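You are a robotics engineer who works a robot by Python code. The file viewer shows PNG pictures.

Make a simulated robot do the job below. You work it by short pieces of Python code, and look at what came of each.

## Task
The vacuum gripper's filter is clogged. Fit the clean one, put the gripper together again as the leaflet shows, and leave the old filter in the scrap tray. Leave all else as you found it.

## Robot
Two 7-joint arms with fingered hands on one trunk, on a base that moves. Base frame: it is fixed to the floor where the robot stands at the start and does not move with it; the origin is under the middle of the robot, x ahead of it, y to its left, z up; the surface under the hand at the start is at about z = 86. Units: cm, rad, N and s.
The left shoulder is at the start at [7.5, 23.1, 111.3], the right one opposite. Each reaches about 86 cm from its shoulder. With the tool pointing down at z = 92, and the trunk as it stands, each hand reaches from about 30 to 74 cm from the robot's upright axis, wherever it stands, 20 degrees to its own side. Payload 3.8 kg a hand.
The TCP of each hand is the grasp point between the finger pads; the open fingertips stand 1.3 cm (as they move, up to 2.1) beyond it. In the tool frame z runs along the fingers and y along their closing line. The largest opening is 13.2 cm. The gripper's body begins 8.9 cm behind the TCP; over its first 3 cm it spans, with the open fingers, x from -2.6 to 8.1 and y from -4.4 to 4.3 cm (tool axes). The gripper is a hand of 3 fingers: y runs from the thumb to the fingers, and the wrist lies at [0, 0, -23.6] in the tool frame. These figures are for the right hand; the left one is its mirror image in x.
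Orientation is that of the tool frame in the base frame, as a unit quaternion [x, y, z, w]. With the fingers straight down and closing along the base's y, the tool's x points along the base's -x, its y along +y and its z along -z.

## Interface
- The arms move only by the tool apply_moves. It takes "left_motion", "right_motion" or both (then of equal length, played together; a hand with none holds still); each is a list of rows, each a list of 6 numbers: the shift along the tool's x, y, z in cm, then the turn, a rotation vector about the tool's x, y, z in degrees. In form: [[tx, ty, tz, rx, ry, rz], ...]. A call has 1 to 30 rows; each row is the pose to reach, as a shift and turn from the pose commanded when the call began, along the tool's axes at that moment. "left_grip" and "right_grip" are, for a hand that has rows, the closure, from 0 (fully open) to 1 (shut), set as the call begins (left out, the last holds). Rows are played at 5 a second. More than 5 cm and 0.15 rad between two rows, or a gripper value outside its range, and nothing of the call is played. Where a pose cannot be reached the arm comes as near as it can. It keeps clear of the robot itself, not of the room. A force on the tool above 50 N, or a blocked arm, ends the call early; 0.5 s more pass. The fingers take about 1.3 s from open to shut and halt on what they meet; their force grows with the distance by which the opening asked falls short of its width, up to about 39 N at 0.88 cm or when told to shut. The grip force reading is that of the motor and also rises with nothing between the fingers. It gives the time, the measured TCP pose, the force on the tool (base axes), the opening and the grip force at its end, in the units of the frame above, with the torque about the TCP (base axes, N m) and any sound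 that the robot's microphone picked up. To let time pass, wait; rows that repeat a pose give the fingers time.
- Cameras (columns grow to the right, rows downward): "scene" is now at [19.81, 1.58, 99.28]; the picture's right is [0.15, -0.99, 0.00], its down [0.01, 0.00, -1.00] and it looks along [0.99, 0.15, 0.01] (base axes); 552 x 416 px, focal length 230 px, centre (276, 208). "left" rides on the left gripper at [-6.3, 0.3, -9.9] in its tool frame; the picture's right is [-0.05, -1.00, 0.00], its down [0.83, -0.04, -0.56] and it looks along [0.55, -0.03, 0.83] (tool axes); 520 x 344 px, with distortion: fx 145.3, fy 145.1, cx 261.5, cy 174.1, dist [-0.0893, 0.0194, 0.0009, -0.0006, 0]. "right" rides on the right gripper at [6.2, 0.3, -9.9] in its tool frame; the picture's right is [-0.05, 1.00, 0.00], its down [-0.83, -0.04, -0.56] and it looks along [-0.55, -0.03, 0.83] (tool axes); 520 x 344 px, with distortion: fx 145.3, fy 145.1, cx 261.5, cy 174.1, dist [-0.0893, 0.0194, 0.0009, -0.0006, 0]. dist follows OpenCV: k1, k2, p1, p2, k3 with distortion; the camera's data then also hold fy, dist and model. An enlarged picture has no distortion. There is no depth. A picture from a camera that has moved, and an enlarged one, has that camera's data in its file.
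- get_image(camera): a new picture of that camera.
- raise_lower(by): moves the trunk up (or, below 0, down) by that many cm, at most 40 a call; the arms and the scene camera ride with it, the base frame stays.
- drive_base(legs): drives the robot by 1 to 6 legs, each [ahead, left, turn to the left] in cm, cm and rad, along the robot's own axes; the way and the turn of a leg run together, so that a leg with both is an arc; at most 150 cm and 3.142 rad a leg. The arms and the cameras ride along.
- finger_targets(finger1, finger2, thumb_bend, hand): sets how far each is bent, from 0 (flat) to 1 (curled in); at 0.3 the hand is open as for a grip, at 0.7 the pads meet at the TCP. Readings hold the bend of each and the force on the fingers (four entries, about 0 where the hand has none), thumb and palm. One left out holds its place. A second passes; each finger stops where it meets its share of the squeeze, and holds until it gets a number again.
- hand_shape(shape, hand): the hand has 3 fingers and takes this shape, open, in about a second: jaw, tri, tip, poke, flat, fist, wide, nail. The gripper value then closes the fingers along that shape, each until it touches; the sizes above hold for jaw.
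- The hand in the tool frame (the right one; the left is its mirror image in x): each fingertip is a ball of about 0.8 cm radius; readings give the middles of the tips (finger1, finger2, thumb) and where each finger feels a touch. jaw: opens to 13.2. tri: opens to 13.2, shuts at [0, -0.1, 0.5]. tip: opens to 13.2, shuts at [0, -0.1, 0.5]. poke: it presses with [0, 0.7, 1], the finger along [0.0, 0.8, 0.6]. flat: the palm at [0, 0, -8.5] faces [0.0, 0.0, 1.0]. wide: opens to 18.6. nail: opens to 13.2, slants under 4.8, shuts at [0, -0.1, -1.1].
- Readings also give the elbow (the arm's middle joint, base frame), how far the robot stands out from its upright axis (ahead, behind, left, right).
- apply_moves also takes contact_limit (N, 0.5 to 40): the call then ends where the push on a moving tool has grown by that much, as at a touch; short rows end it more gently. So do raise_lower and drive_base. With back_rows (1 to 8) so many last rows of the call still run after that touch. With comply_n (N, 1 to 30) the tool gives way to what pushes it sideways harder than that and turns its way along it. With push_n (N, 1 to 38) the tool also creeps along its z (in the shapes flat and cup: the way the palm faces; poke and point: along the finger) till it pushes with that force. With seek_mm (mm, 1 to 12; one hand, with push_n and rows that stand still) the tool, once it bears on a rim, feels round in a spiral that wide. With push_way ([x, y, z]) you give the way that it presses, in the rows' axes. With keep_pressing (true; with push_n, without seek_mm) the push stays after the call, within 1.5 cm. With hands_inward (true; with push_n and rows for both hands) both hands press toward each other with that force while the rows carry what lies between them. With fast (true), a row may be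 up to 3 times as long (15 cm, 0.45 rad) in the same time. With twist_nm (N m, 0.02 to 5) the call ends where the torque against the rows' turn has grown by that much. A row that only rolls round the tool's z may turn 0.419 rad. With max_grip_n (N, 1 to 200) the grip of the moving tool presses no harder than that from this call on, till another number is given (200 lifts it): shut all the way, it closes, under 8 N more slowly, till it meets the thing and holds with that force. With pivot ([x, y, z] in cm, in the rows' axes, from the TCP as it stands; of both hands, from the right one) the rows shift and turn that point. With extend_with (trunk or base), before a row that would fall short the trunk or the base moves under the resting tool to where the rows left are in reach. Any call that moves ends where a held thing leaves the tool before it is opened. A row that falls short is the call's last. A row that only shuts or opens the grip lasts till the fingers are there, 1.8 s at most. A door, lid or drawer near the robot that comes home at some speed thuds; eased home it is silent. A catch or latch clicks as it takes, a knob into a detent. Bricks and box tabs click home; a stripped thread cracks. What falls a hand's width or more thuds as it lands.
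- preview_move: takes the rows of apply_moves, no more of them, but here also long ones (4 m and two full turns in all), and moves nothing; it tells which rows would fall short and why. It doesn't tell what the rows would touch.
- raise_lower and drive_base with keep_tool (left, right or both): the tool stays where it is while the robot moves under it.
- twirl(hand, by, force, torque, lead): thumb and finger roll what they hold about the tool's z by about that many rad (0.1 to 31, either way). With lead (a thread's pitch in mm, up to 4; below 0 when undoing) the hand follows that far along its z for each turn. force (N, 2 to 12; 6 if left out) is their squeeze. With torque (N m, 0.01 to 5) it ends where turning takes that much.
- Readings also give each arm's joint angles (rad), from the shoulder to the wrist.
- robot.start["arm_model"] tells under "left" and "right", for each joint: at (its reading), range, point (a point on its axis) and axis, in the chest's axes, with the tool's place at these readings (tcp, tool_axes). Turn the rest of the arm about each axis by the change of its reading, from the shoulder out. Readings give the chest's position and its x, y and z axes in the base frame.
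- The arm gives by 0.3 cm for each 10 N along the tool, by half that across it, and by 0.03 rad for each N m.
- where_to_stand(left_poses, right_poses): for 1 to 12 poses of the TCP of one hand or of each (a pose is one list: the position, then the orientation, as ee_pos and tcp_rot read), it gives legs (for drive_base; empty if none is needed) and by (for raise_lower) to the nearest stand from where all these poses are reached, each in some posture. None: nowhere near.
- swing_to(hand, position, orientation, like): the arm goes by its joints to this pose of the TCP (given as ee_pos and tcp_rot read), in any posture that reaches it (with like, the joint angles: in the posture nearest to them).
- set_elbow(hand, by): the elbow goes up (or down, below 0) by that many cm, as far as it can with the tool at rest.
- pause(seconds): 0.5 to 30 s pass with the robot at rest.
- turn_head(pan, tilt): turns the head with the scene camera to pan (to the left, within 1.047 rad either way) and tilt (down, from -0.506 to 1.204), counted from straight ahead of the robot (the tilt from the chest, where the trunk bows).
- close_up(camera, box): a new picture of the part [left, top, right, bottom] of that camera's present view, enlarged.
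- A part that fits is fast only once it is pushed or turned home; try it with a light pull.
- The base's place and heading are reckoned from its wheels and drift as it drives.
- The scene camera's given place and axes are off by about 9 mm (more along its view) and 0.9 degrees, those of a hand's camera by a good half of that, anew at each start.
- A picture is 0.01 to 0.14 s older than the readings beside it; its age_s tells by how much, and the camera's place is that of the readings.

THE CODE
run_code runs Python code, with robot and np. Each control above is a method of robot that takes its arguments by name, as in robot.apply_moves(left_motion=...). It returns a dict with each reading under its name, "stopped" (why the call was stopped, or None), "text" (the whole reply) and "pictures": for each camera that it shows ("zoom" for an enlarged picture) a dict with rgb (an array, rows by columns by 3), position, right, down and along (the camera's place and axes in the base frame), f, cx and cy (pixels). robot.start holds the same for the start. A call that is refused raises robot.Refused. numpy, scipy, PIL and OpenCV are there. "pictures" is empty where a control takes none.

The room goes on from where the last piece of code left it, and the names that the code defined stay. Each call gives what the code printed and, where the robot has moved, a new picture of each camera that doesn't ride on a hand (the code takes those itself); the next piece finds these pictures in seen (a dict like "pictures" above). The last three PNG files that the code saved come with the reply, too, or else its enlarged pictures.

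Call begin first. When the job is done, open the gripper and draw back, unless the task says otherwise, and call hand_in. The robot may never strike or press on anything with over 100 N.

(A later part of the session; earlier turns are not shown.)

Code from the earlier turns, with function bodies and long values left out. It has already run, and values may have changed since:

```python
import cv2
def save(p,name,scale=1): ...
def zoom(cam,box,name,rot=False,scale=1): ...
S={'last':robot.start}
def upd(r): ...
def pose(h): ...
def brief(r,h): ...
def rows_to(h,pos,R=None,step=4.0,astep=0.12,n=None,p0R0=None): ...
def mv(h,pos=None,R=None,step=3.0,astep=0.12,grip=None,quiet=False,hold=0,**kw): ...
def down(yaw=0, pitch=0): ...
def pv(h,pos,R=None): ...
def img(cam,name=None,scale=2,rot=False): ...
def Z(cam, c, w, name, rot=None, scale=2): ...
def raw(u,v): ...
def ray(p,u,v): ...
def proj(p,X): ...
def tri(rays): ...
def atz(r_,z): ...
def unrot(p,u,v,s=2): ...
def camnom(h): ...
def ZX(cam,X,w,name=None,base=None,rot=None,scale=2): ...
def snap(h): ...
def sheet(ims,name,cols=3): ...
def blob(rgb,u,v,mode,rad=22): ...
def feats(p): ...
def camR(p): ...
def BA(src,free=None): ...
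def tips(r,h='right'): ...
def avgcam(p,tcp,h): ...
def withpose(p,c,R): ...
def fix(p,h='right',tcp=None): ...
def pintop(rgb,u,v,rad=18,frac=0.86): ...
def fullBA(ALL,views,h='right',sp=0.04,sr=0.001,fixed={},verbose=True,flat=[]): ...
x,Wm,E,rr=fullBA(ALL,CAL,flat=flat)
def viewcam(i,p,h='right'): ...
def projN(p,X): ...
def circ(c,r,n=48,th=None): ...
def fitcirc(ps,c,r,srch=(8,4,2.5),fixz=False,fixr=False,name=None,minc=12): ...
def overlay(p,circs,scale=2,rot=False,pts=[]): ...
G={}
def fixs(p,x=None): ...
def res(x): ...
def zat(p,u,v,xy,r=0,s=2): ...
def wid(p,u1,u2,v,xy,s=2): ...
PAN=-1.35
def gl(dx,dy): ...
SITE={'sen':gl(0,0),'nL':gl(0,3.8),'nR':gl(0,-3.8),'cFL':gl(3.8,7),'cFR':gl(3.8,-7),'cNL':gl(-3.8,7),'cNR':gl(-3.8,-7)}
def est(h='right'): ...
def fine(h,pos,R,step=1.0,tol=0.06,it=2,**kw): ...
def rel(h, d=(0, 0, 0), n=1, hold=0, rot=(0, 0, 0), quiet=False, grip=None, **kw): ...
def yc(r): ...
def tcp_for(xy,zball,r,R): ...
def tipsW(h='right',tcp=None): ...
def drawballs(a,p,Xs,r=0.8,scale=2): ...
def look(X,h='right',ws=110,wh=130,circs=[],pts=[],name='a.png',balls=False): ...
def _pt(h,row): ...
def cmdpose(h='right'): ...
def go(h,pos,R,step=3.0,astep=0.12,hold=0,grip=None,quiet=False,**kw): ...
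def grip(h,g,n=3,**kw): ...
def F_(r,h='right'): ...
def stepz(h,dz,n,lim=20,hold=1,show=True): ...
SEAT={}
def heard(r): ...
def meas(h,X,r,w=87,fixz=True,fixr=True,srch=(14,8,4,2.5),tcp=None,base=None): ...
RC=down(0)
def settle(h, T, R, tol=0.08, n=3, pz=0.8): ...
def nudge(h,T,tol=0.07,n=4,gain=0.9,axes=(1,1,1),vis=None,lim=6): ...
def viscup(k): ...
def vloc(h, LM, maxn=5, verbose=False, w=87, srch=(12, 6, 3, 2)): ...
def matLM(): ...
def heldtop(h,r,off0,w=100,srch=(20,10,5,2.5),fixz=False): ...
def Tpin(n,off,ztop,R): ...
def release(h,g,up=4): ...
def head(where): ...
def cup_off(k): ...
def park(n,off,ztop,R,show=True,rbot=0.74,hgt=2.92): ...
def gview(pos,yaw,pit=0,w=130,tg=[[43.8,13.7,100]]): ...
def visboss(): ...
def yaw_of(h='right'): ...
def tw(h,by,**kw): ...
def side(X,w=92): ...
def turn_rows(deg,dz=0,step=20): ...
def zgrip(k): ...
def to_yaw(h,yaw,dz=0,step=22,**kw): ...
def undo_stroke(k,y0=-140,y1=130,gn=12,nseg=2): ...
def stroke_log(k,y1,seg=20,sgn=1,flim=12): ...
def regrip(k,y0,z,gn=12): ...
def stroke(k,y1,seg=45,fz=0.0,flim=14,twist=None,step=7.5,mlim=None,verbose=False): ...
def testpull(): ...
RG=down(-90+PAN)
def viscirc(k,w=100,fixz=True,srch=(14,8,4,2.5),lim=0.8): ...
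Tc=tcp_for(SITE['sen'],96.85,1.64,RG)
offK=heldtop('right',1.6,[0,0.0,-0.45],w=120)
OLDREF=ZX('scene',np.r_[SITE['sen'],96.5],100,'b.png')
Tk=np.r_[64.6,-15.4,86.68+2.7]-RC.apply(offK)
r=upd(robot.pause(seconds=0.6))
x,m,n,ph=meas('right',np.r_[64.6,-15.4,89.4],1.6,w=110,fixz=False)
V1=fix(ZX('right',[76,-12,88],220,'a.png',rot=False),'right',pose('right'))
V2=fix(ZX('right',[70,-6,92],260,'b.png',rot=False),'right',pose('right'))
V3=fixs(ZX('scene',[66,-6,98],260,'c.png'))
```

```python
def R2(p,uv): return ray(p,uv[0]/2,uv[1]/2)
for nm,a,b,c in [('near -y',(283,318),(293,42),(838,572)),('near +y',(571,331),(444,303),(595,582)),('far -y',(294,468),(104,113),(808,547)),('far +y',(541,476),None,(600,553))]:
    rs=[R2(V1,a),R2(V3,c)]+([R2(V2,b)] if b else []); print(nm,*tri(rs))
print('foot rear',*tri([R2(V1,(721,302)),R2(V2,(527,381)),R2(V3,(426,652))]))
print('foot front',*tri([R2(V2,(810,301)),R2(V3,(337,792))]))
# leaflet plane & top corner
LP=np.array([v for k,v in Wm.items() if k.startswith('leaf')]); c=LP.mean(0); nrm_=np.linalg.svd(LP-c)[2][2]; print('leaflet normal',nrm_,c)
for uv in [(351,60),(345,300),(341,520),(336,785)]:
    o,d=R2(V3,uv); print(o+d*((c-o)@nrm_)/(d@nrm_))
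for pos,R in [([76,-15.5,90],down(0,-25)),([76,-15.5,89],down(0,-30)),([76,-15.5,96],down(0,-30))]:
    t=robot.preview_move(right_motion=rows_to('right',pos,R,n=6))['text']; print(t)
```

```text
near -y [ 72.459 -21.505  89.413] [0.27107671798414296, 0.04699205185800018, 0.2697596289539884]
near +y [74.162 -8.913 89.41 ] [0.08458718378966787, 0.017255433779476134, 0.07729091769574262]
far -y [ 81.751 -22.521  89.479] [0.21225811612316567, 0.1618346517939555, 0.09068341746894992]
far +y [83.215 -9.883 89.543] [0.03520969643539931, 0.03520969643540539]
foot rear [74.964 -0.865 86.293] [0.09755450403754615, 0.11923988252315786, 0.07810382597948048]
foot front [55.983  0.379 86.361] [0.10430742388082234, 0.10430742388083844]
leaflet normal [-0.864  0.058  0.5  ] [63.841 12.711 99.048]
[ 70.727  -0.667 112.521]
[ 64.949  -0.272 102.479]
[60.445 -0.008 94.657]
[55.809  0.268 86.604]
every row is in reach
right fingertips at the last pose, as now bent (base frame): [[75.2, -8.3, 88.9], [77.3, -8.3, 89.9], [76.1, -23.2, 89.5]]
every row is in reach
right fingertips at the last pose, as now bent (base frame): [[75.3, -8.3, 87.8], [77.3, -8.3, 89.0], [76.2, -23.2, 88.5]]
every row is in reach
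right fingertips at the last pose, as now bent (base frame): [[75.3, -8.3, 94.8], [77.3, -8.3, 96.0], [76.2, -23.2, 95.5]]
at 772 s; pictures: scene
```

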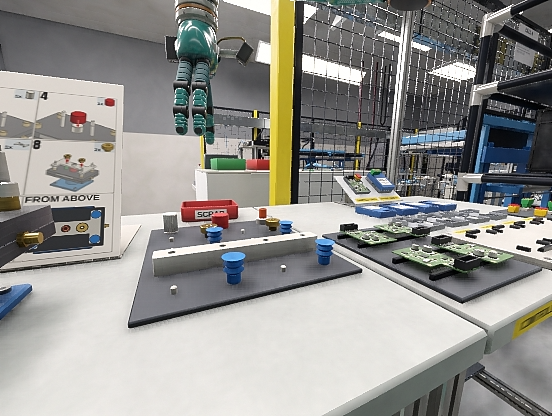

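```python
go('right',[52,-8,107],down(-10),quiet=True,grip=0.68); head('g')
go('right',np.r_[SITE['sen'],106],RG,quiet=True,hold=2)
x,m,n,ph=meas('right',np.r_[SITE['sen'],97.0],1.2,w=100,fixz=False); print('old filter top',x,m); G['old']=x
q=fixs(OLDREF); print('old top z',zat(q,465,422,SITE['sen']), 'base',zat(q,465,614,SITE['sen']))
Tf=tcp_for(SITE['sen'],96.3,1.2,RG); print(Tf)
go('right',Tf+[0,0,2.4],RG,step=0.8,quiet=True,hold=1,contact_limit=4)
nudge('right',Tf+[0,0,2.4],axes=(1,1,0),tol=0.1)
r=rel('right',(0,0,Tf[2]-est()[0][2]),n=6,hold=1,contact_limit=4,quiet=True); assert not r['stopped']
nudge('right',Tf,tol=0.08,gain=0.7)
r=grip('right',1.0,max_grip_n=14)
SEAT['old']=dict(est=est()[:2]); print(SEAT['old']['est'][0])
stepz('right',0.15,6,lim=10,hold=2)
ps,ph=look(np.r_[SITE['sen'],96.3],ws=110,wh=160)
```

```text
old filter top [43.78  13.72  96.934  1.2  ] 0.24994421349946072
old top z 96.98186024930357 base 95.0565401026321
[43.649 13.728 96.77 ]
  nudged 0 err [-0.051 -0.09  -0.046] tilt deg [ 0.061 -0.133]
  nudged 0 err [-0.003 -0.063  0.023] tilt deg [ 0.162 -0.123]
right t 786.0 stop: None | ee_pos=[43.67, 13.67, 96.82] tcp_rot=[0.715, 0.699, 0.001, 0.001] ft_force=[-1.0, 0.5, -0.9] moment=[0.02, -0.01, 0.02] opening=1.64 grip_force=9.9
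   > right joints allow a turn about the tool's z of: [1.92, -4.538]
   tips [[1.13, 1.7, 0.54], [-1.21, 1.75, 0.49], [0.07, -1.59, 0.37]] ff [4.0, 2.9, 0.1, 0.0, 7.4, 0.1]
[43.649 13.657 96.812]
0 [43.57, 13.63, 96.96] [-0.22  0.22 -0.2 ] [-0.02, 0.0, 0.02] op 1.65 gf 10.2 None []
1 [43.59, 13.72, 97.2] [-1.25  0.01 -0.23] [0.0, 0.01, 0.0] op 1.64 gf 9.7 None []
2 [43.66, 13.74, 97.37] [-1.53 -0.55 -0.51] [-0.01, -0.01, 0.0] op 1.65 gf 9.8 None []
3 [43.62, 13.71, 97.43] [-0.47 -0.26  0.34] [-0.02, -0.01, 0.03] op 1.64 gf 10.1 None []
4 [43.41, 13.74, 97.54] [-0.06 -0.54 -0.3 ] [-0.01, 0.0, -0.02] op 1.5 gf 9.7 None []
5 [43.52, 13.64, 97.77] [-0.81  0.31  0.42] [0.01, 0.04, 0.01] op 1.5 gf 10.1 None []
at 790 s; pictures: scene, a.png
```

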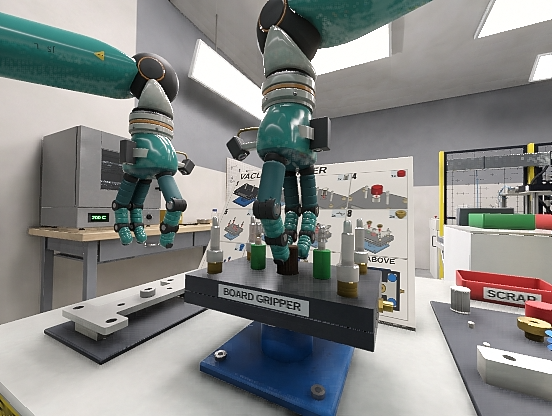

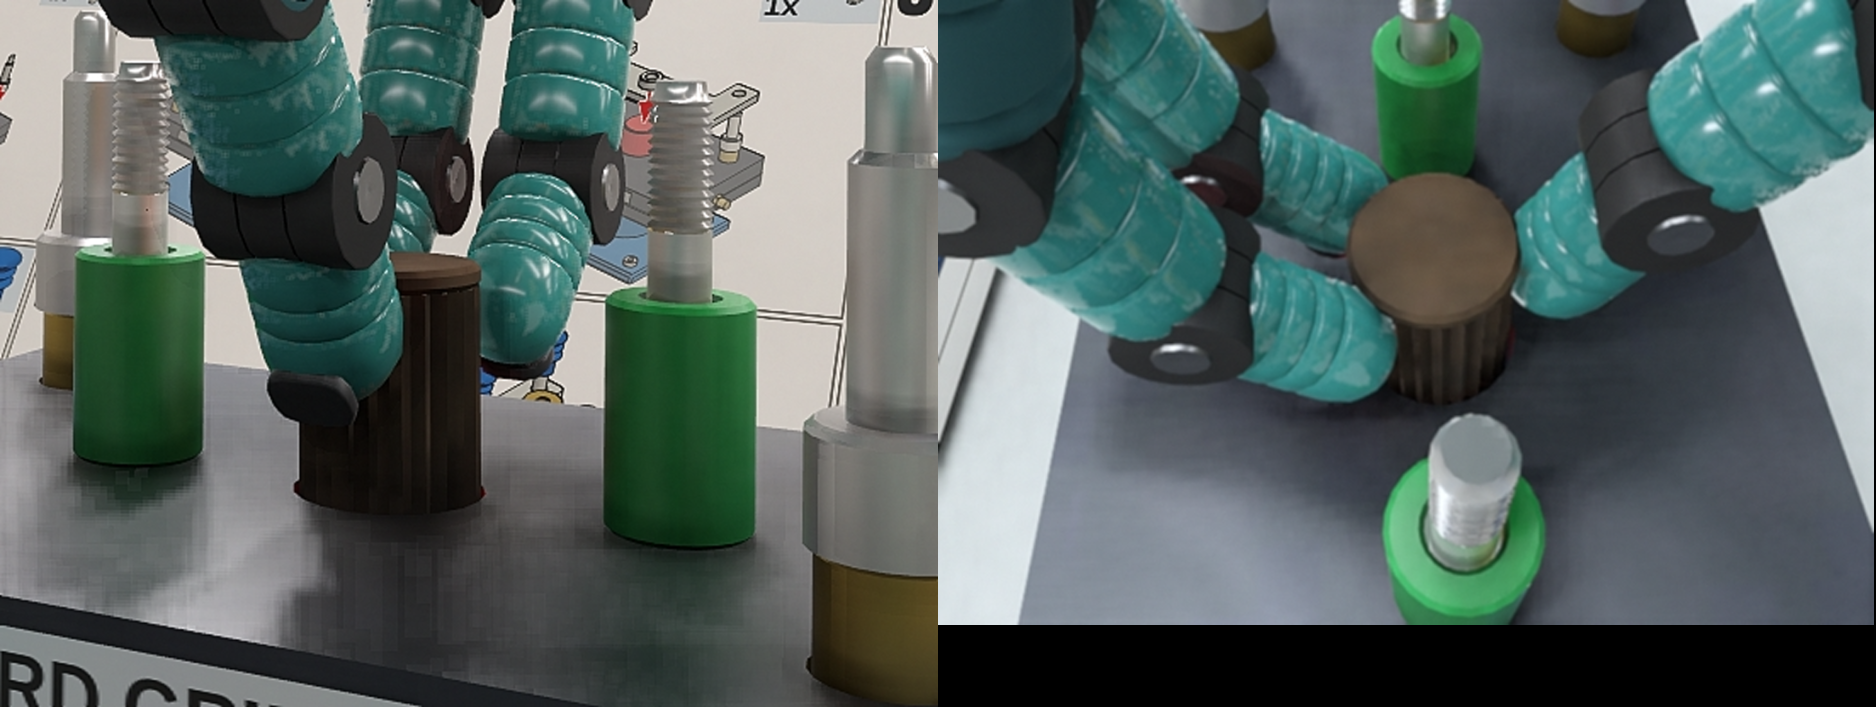

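```python
r=rel('right',(0,0,1.6),n=8,contact_limit=4); assert not r['stopped']
r=rel('right',(0,0,2.5),n=4,quiet=True,contact_limit=4,hold=1)
x,m,n,ph=meas('right',np.r_[SITE['sen'],95.08],1.26,w=100,fixr=False,srch=(10,6,3)); print('socket',x,m,n)
look(np.r_[SITE['sen'],97],ws=140,wh=160,circs=[x],name='b.png')
r=rel('right',(0,0,7),n=5,quiet=True,contact_limit=4)
offO=heldtop('right',1.2,[0,0.15,-0.2],w=110)
p,Rt,b=est(); ZX('scene',p-[0,0,2.5],92,'c.png')
go('right',[52,-12,108],down(-40),quiet=True); head('m')
RT=down(0,-25)
go('right',[66,-15.5,102],down(0,-12),quiet=True)
# bottom of the filter at the tray's middle
bot=offO+[0,0,3.55]; Tt=np.array([77.3,-15.7,87.0])-RT.apply(bot); print(Tt)
go('right',Tt+[-1,0,6],RT,step=2)
go('right',Tt+[0,0,1.2],RT,step=1,contact_limit=4,hold=1)
ps,ph=look([77.5,-15.7,89],ws=100,wh=260)
```

```text
right t 792.5 stop: None | ee_pos=[43.49, 13.82, 99.38] tcp_rot=[0.715, 0.699, 0.0, 0.001] ft_force=[-0.1, 0.8, -1.0] moment=[0.0, 0.02, 0.01] opening=1.5 grip_force=9.4
   > right joints allow a turn about the tool's z of: [1.92, -4.538]
socket [43.725 13.75  95.08   1.239] 0.20691725473828987 35
  held top in tool [ 0.077  0.271 -0.274] 0.46 45
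[ 75.986 -15.971  90.002]
right t 806.2 stop: None | ee_pos=[75.24, -15.96, 96.14] tcp_rot=[-0.001, 0.976, 0.002, 0.218] ft_force=[0.4, -1.1, -0.4] moment=[0.01, -0.01, -0.02] opening=1.59 grip_force=9.7
   > right joints allow a turn about the tool's z of: [3.84, -2.094]
right t 808.5 stop: None | ee_pos=[76.18, -16.18, 91.1] tcp_rot=[-0.002, 0.976, 0.003, 0.217] ft_force=[0.5, -0.1, -1.0] moment=[-0.05, -0.02, -0.02] opening=1.59 grip_force=10.0
   > right joints allow a turn about the tool's z of: [4.014, -1.92]
at 809 s; pictures: scene, b.png, c.png, a.png
```

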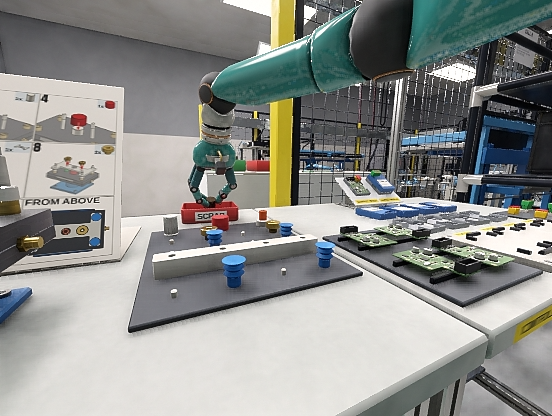

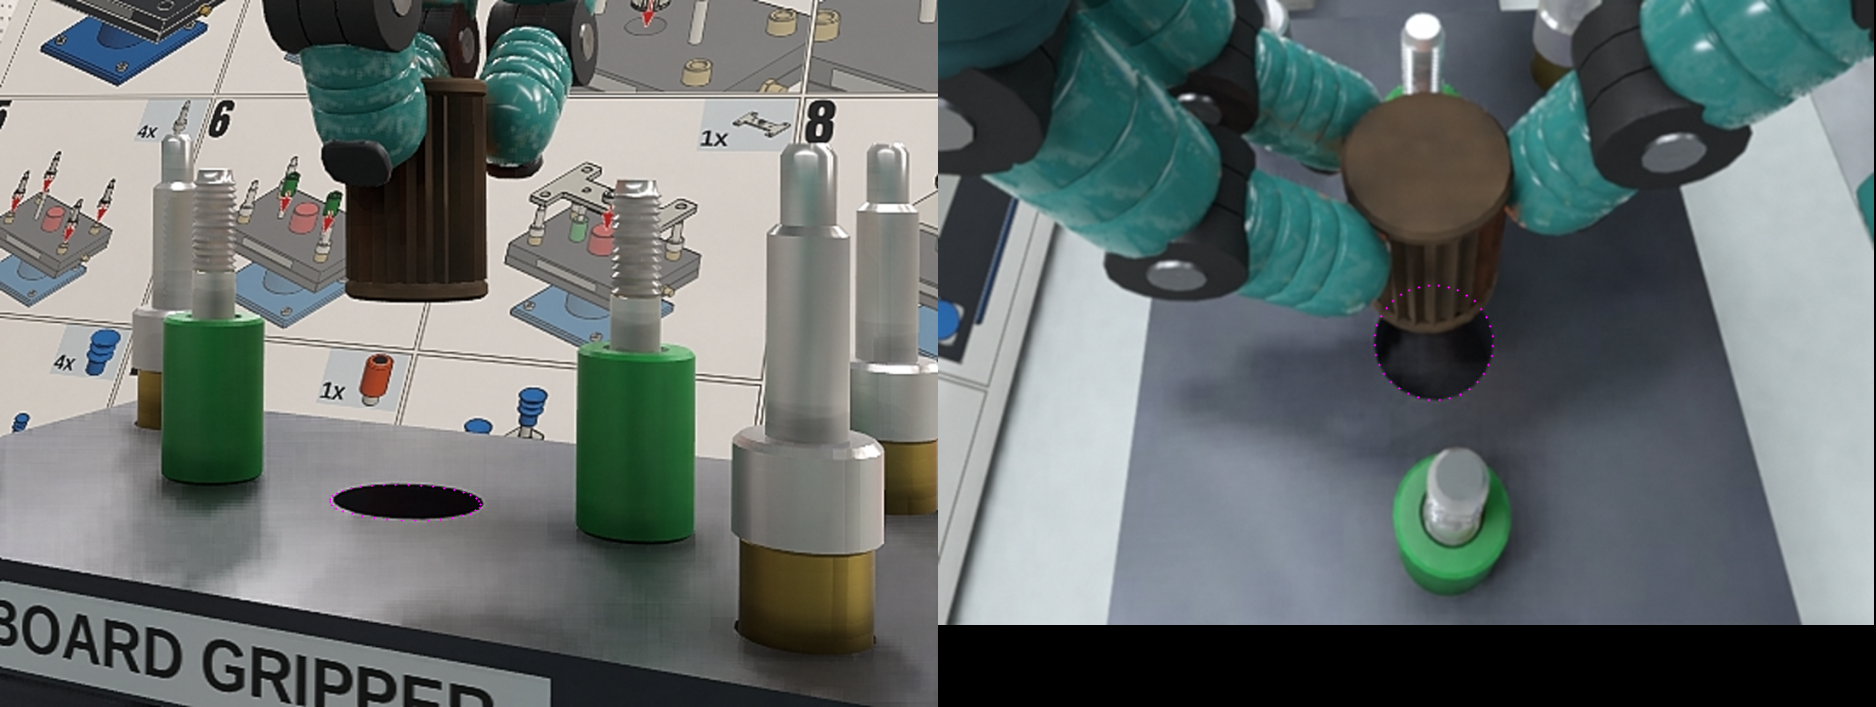

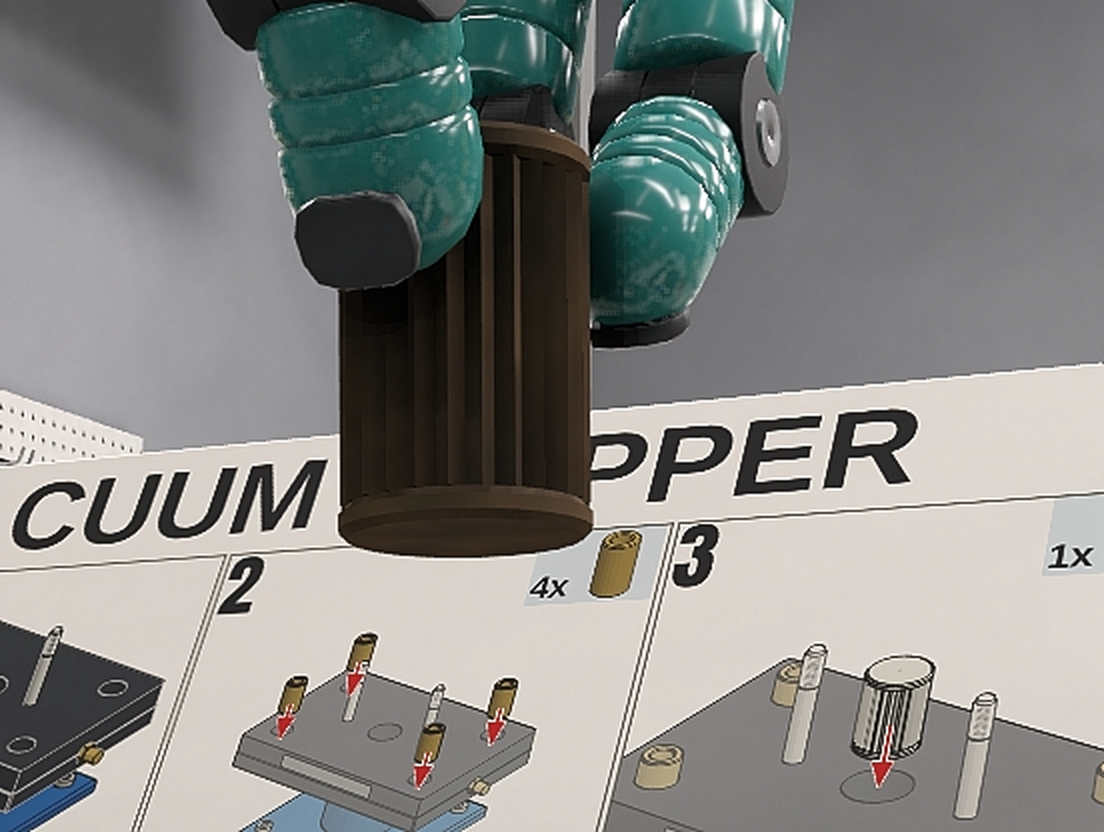

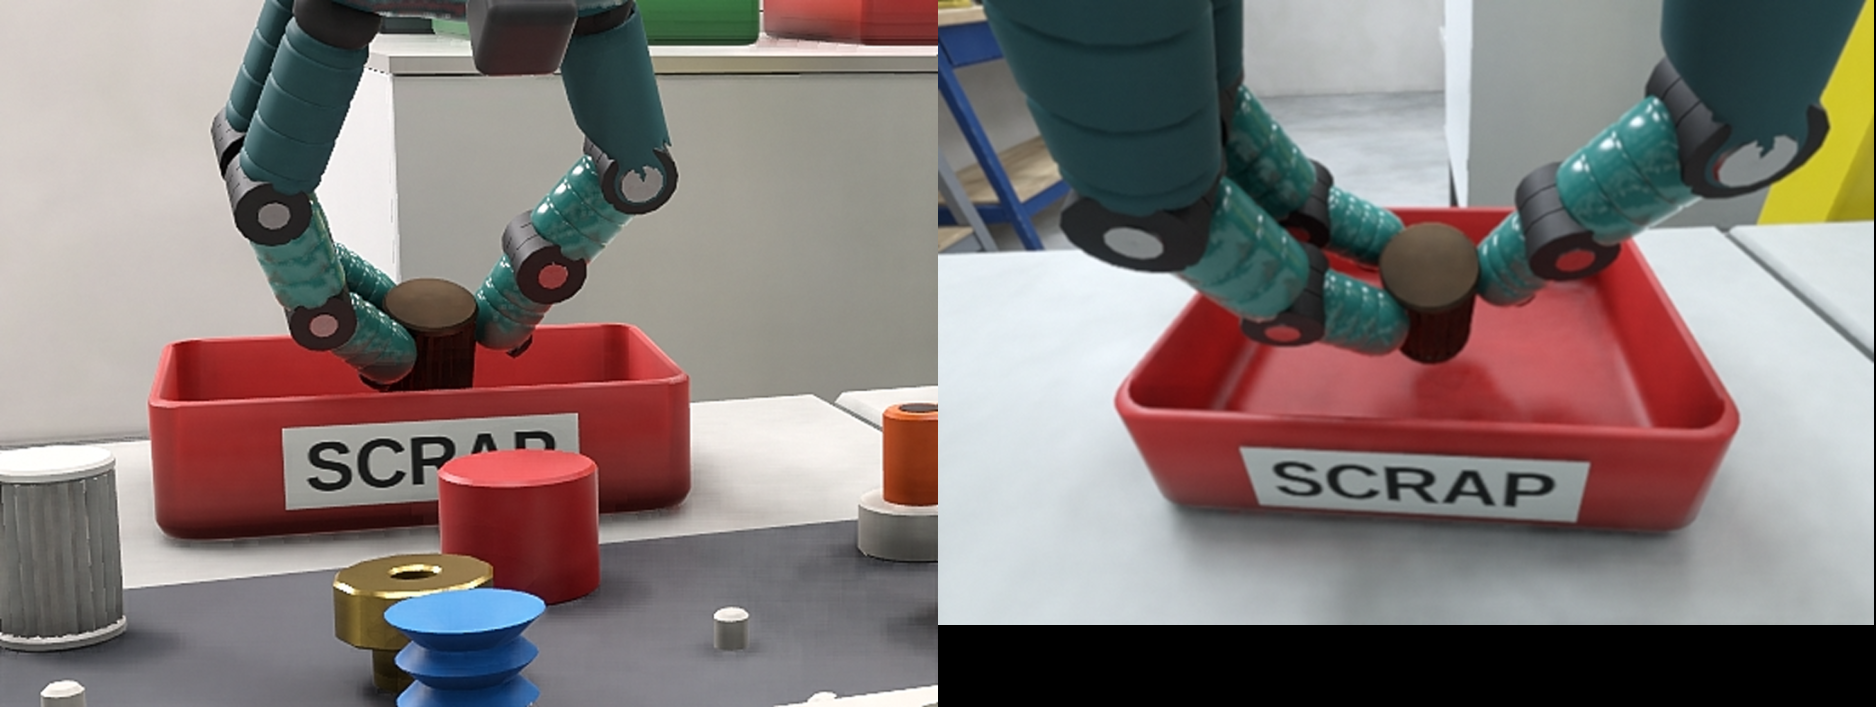

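```python
rel('right',(0.6,0.2,0),n=2,quiet=True,contact_limit=3)
r=rel('right',(0,0,-1.6),n=10,contact_limit=2)
r=grip('right',0.7)
r=upd(robot.pause(seconds=1.0)); print(heard(r))
r=rel('right',(-1,0,6),n=6,contact_limit=4)
ps,ph=look([77.5,-15.7,88],ws=100,wh=200)
```

```text
right t 812.1 stop: stopped in row 10 (right hand): the force on the tool changed by as much as was asked; the commanded pose now lies on the row's line, as far along as the tool got | ee_pos=[76.71, -15.74, 89.93] tcp_rot=[-0.003, 0.976, 0.002, 0.218] ft_force=[0.0, -0.1, 0.4] moment=[-0.02, -0.03, -0.01] opening=1.63 grip_force=11.1
   > right joints allow a turn about the tool's z of: [4.014, -1.92] / stopped in row 10 (right hand): the force on the tool changed by as much as was asked; the commanded pose now lies on the row's line, as far along as the tool got
right t 813.7 stop: None | ee_pos=[76.72, -15.76, 89.91] tcp_rot=[-0.003, 0.976, 0.002, 0.218] ft_force=[0.3, 0.0, -0.2] moment=[-0.03, 0.01, 0.04] opening=3.96 grip_force=0.1
   > right joints allow a turn about the tool's z of: [4.014, -1.92]
   tips [[1.26, 2.83, 0.54], [-1.18, 2.82, 0.61], [0.01, -2.92, 0.44]] ff [0.1, 0.0, 0.1, 0.1, 0.0, 0.0]
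[]
right t 817.6 stop: None | ee_pos=[75.55, -15.86, 95.97] tcp_rot=[-0.003, 0.976, 0.002, 0.218] ft_force=[0.2, -0.2, 0.8] moment=[0.03, 0.02, 0.0] opening=3.96 grip_force=0.0
   > right joints allow a turn about the tool's z of: [4.014, -1.92]
at 818 s; pictures: scene, a.png
```

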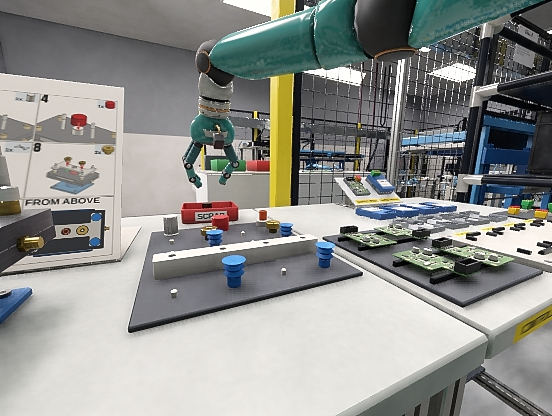

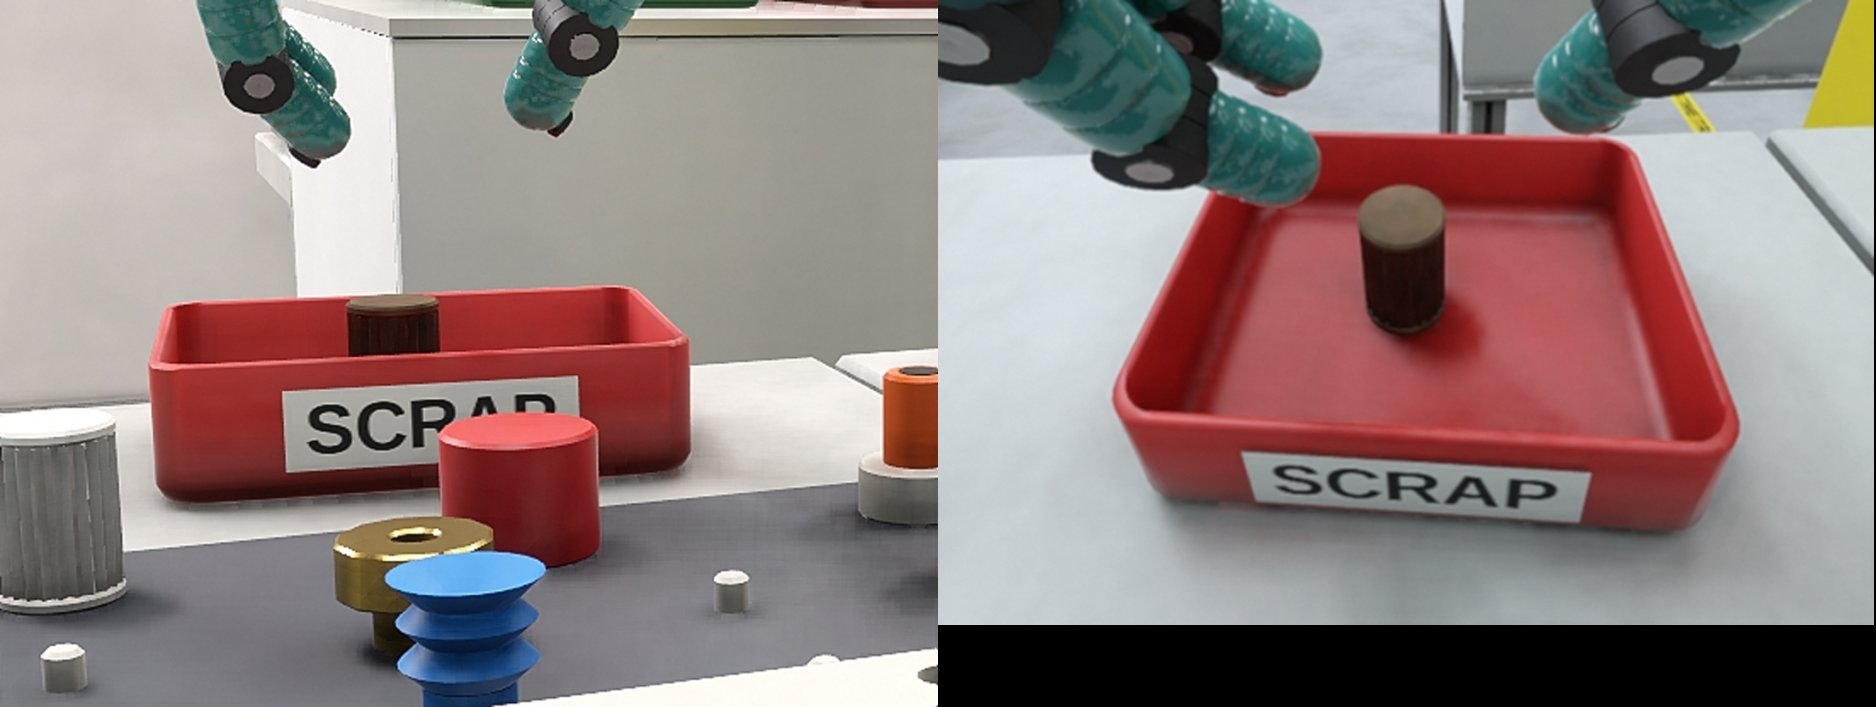

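```python
go('right',[66,-14,102],down(0,-8),quiet=True)
RF=down(90)
go('right',[64,-11,99],RF,quiet=True,grip=0.69,hold=1)
upd(robot.turn_head(pan=-0.1,tilt=0.0))
V=fixs(ZX('scene',[65,-6,104],220,'a.png'))
print(est()[0],V['position'],S['last']['right_elbow'])
x,m,n,ph=meas('right',G['filt'][:3],1.2,w=100,fixz=False); print('filter',x,m,G['filt'])
```

```text
[ 63.993 -10.874  98.985] [ 20.949  -1.978 101.961] [39.43, -27.03, 118.46]
filter [65.003 -6.364 90.306  1.2  ] 0.1952633127957305 [64.956 -6.466 90.208  1.206]
at 823 s; pictures: scene, a.png
```

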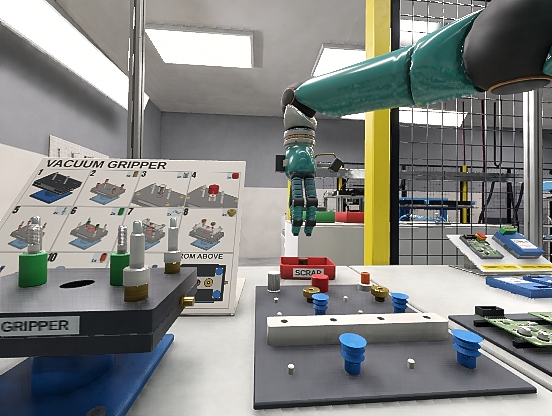

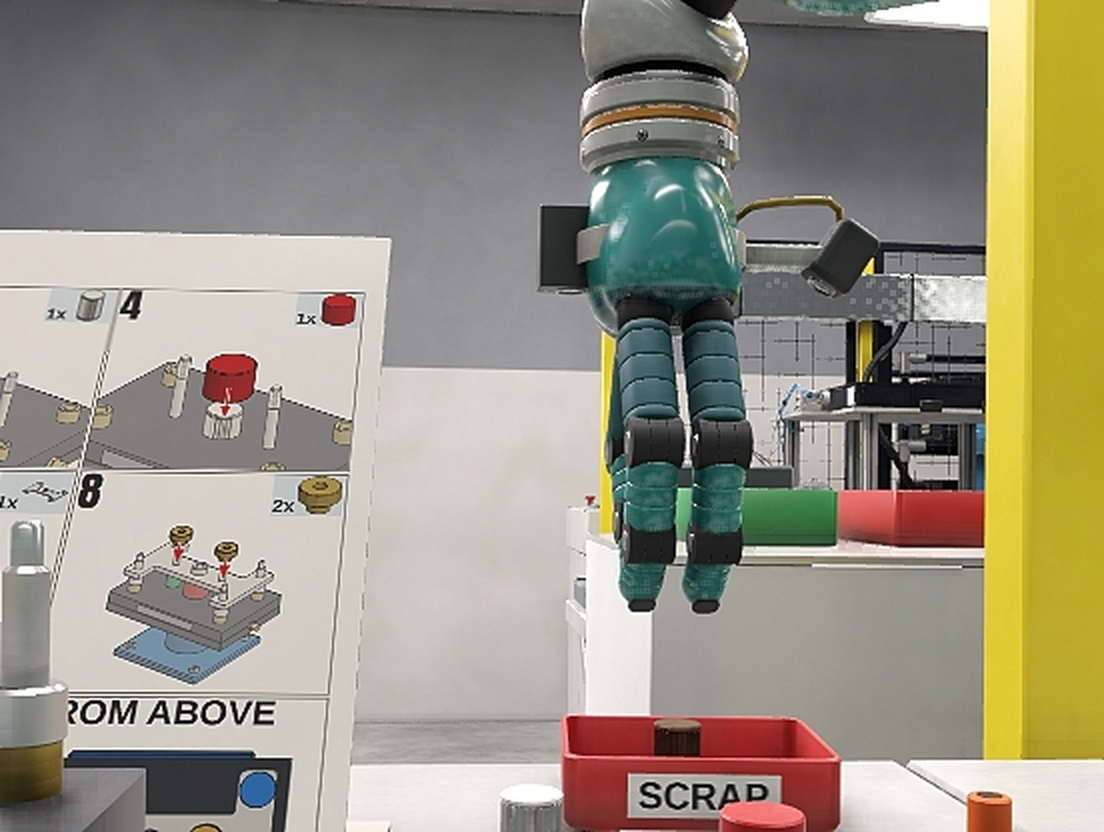

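```python
Tf=tcp_for(G['filt'][:2],89.52,1.2,RF); print(Tf)
go('right',Tf+[0,0,7],RF,step=1,quiet=True,contact_limit=4)
go('right',Tf+[0,0,2.6],RF,step=1,quiet=True,hold=1,contact_limit=4)
vf=viscirc('filt',fixz=False,srch=(20,10,5,2.5))
nudge('right',Tf+[0,0,2.6],axes=(1,1,0),tol=0.1,vis=vf)
r=rel('right',(0,0,Tf[2]-est()[0][2]),n=6,hold=1,contact_limit=4,quiet=True); assert not r['stopped']
nudge('right',Tf,tol=0.07,gain=0.8,vis=vf)
ZX('scene',[65,-6,98],220,'b.png')
r=grip('right',1.0,max_grip_n=12)
r=rel('right',(0,0,3),n=8,contact_limit=5,hold=1)
offF=heldtop('right',1.2,[0,0.15,-0.22],w=110)
p,Rt,b=est(); top=p+Rt.apply(offF)
ps,ph=look(top-[0,0,2],ws=92,wh=130,circs=[np.r_[top,1.2],np.r_[top-[0,0,3.5],1.2]])
```

```text
[65.097 -6.466 89.99 ]
  nudged 1 err [-0.046  0.023  0.022] tilt deg [-0.081 -0.188]
  nudged 2 err [0.008 0.011 0.03 ] tilt deg [-0.085 -0.239]
right t 833.9 stop: None | ee_pos=[65.14, -6.35, 90.03] tcp_rot=[-0.707, 0.708, 0.0, -0.002] ft_force=[0.6, -0.2, -1.2] moment=[-0.03, -0.02, -0.02] opening=1.78 grip_force=8.5
   > right joints allow a turn about the tool's z of: [5.411, -0.524]
   tips [[1.19, 1.5, 0.51], [-1.21, 1.51, 0.51], [0.04, -1.75, 0.34]] ff [3.6, 4.0, 0.1, 0.0, 7.8, 0.0]
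right t 835.9 stop: None | ee_pos=[65.0, -6.36, 92.99] tcp_rot=[-0.706, 0.708, 0.0, -0.002] ft_force=[-0.3, -0.6, 0.1] moment=[-0.02, 0.02, -0.01] opening=1.76 grip_force=8.3
   > right joints allow a turn about the tool's z of: [5.411, -0.524]
  held top in tool [ 0.025  0.047 -0.339] 0.43 39
at 836 s; pictures: scene, b.png, a.png
```

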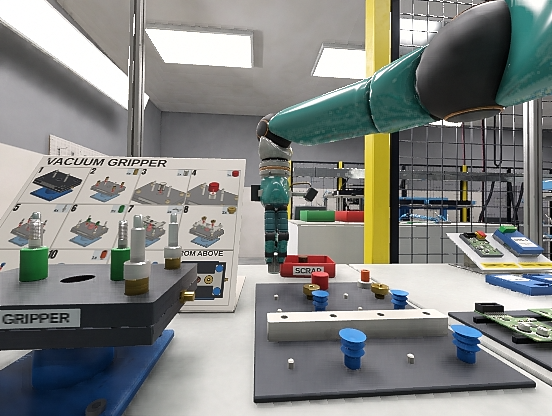

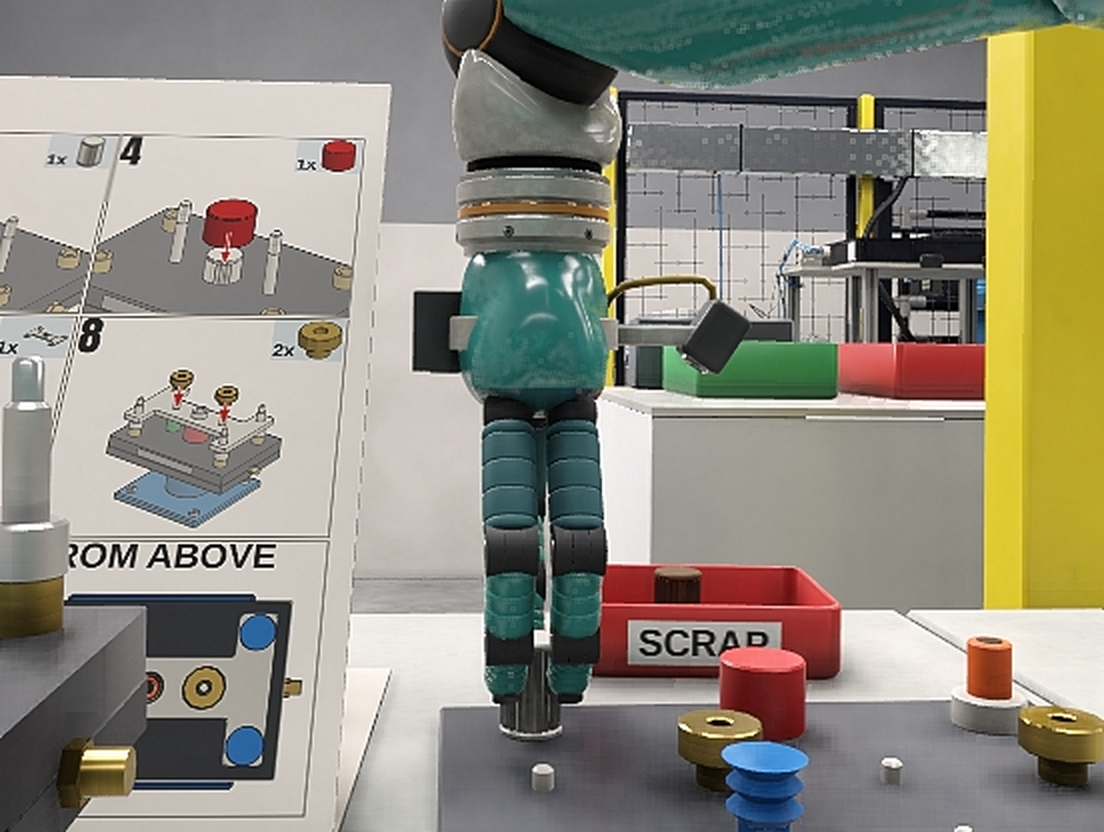

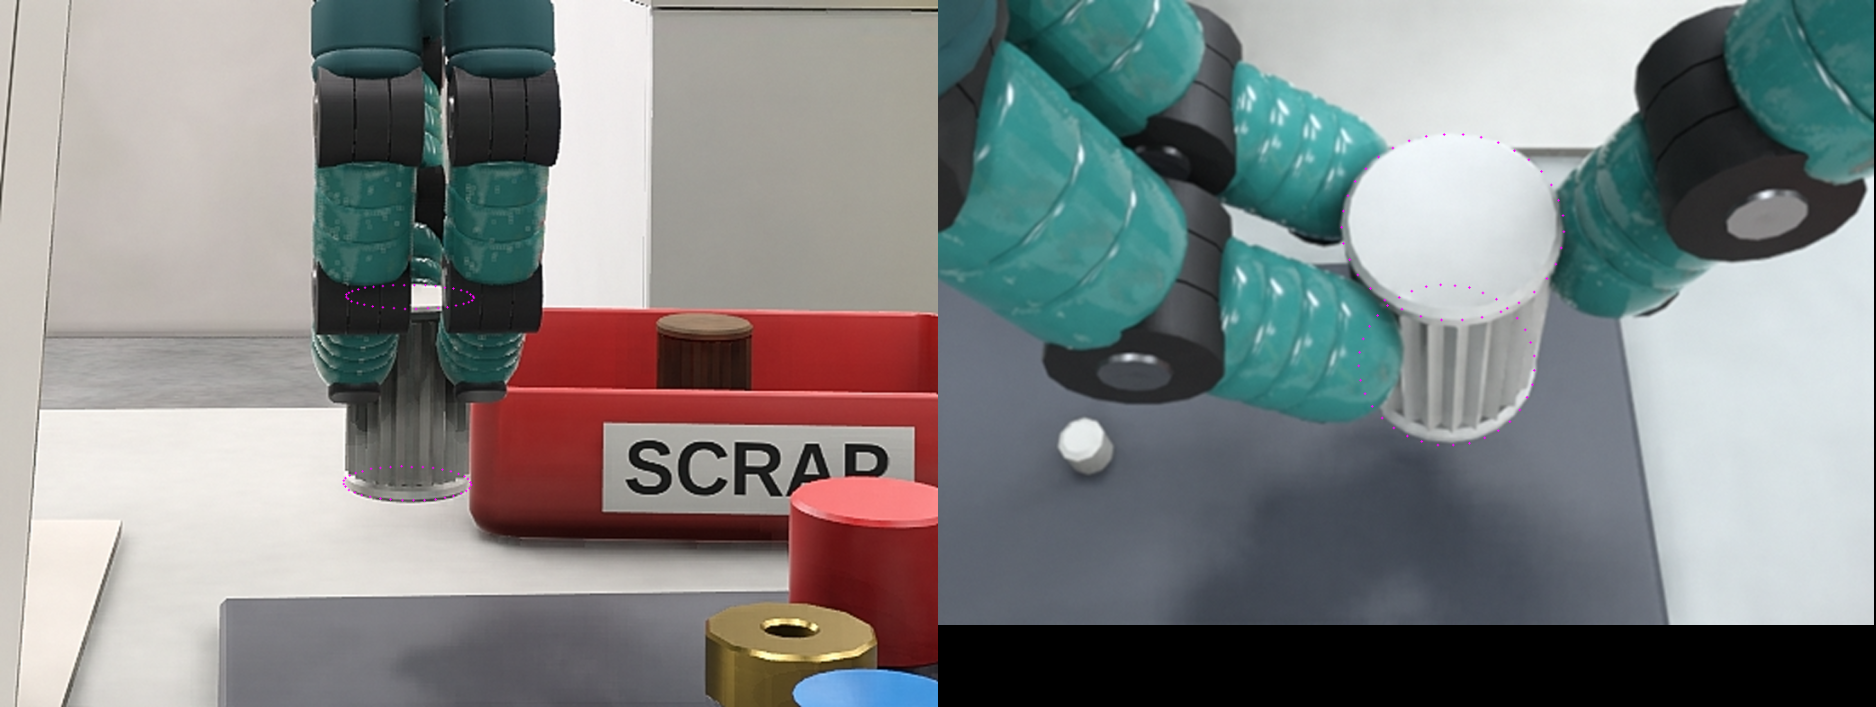

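```python
go('right',[63,-11,96],RF,quiet=True,step=1.5)
go('right',[54,-10,107],RF,quiet=True); head('g')
RF=down(90+PAN)
Ti=np.r_[SITE['sen'],96.97]-RF.apply(offF); print(Ti)
go('right',np.r_[Ti[:2],107],RF,quiet=True)
go('right',Ti+[0,0,3.4],RF,step=1,quiet=True,hold=1,contact_limit=3)
G['sock']=np.r_[SITE['sen'],95.07,1.24]
def gap_filter(show=True):
    p,Rt,b=est(); top=p+Rt.apply(offF); bot=top-[0,0,3.5]
    ph=fix(ZX('right',bot-[0,0,0.5],87),'right',pose('right')); ps=fixs(ZX('scene',bot-[0,0,0.3],92))
    xs,m1,n1=fitcirc([ph],G['sock'][:3],1.24,srch=(12,6,3),fixz=True,fixr=True)
    xs2,m2,n2=fitcirc([ps],G['sock'][:3],1.24,srch=(8,4,2),fixz=True,fixr=True)
    print('pred bottom',bot,'socket(hand)',xs[:2],round(m1,2),n1,'socket(scene)',xs2[:2],round(m2,2),n2,'=> move',xs[:2]-bot[:2])
    if show:
        A=cv2.resize(overlay(ps,[xs2,np.r_[bot,1.2],np.r_[bot[:2],95.07,1.2]]),None,fx=.85,fy=.85,interpolation=cv2.INTER_AREA); B=cv2.resize(overlay(ph,[xs,np.r_[bot,1.2]],rot=True),None,fx=.9,fy=.9,interpolation=cv2.INTER_AREA); sheet([A,B],'a.png',2)
    return xs[:2]-bot[:2]
d=gap_filter()
```

```text
[43.837 13.749 96.631]
pred bottom [43.76  13.642 96.914] socket(hand) [43.802 13.705] 0.26 27 socket(scene) [43.844 13.744] 0.5 48 => move [0.042 0.063]
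at 845 s; pictures: scene, a.png
```

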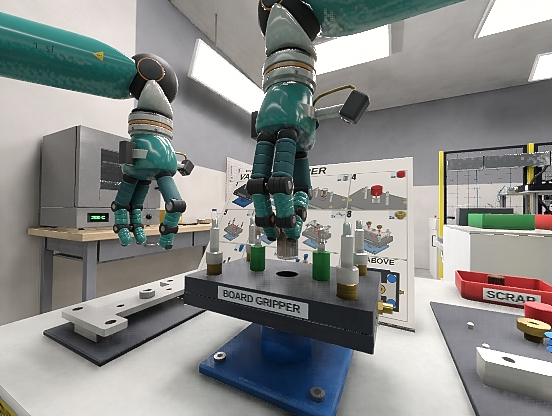

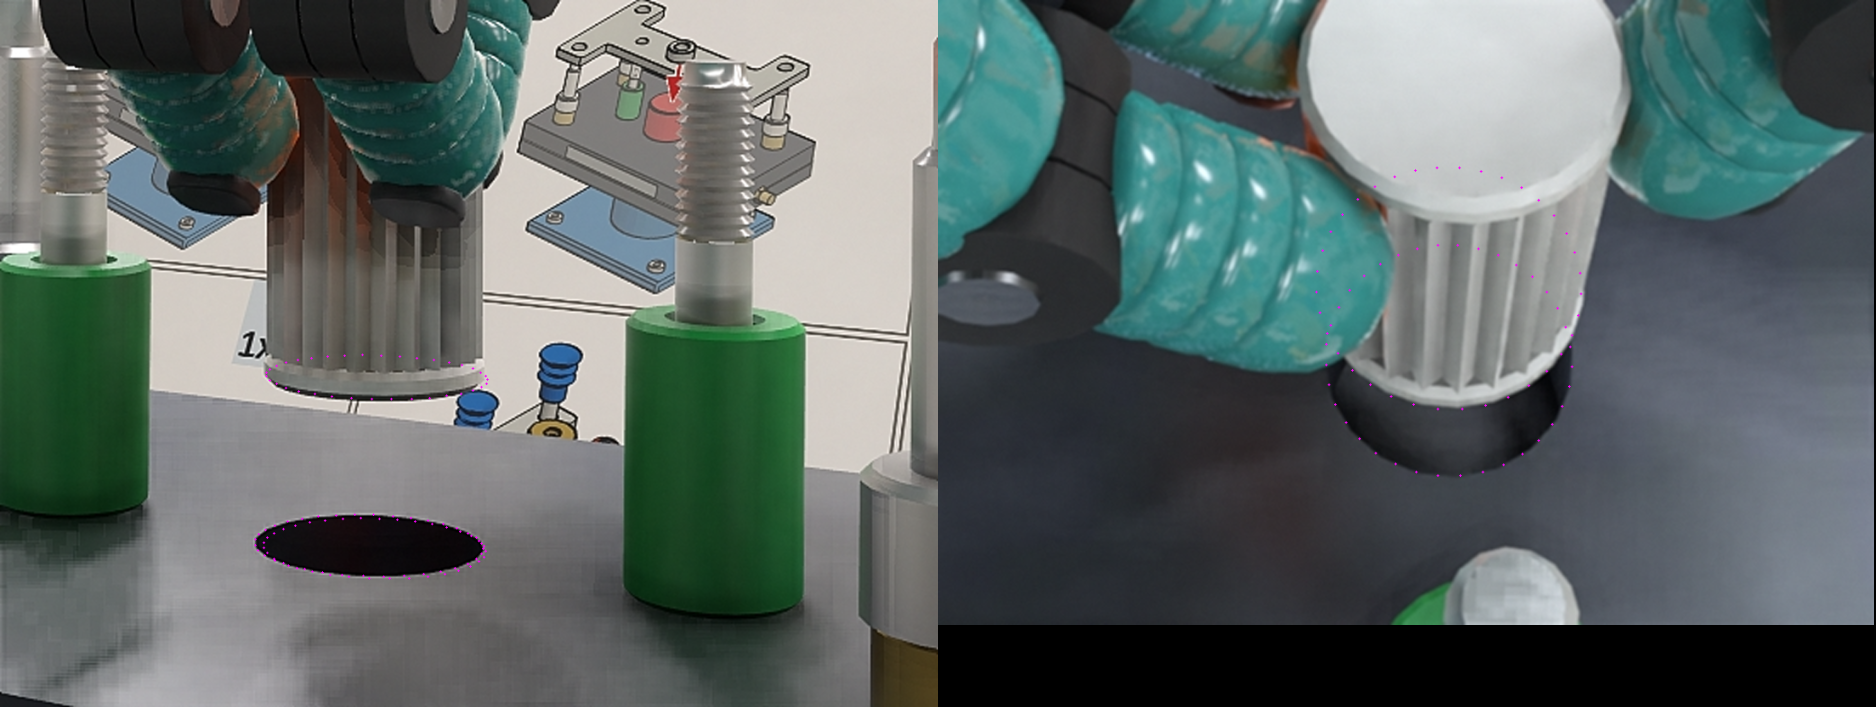

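```python
rel('right',(d[0],d[1],-1.5),n=6,hold=2,quiet=True,contact_limit=3)
nudge('right',Ti+[0,0,1.9],tol=0.05,gain=0.7,n=4)
d=gap_filter()
```

```text
nudged 4 err [-0.076  0.081  0.053] tilt deg [ 0.053 -0.008]
pred bottom [43.713 13.806 95.423] socket(hand) [43.716 13.722] 0.27 24 socket(scene) [43.862 13.753] 0.28 43 => move [ 0.003 -0.084]
at 851 s; pictures: scene, a.png
```

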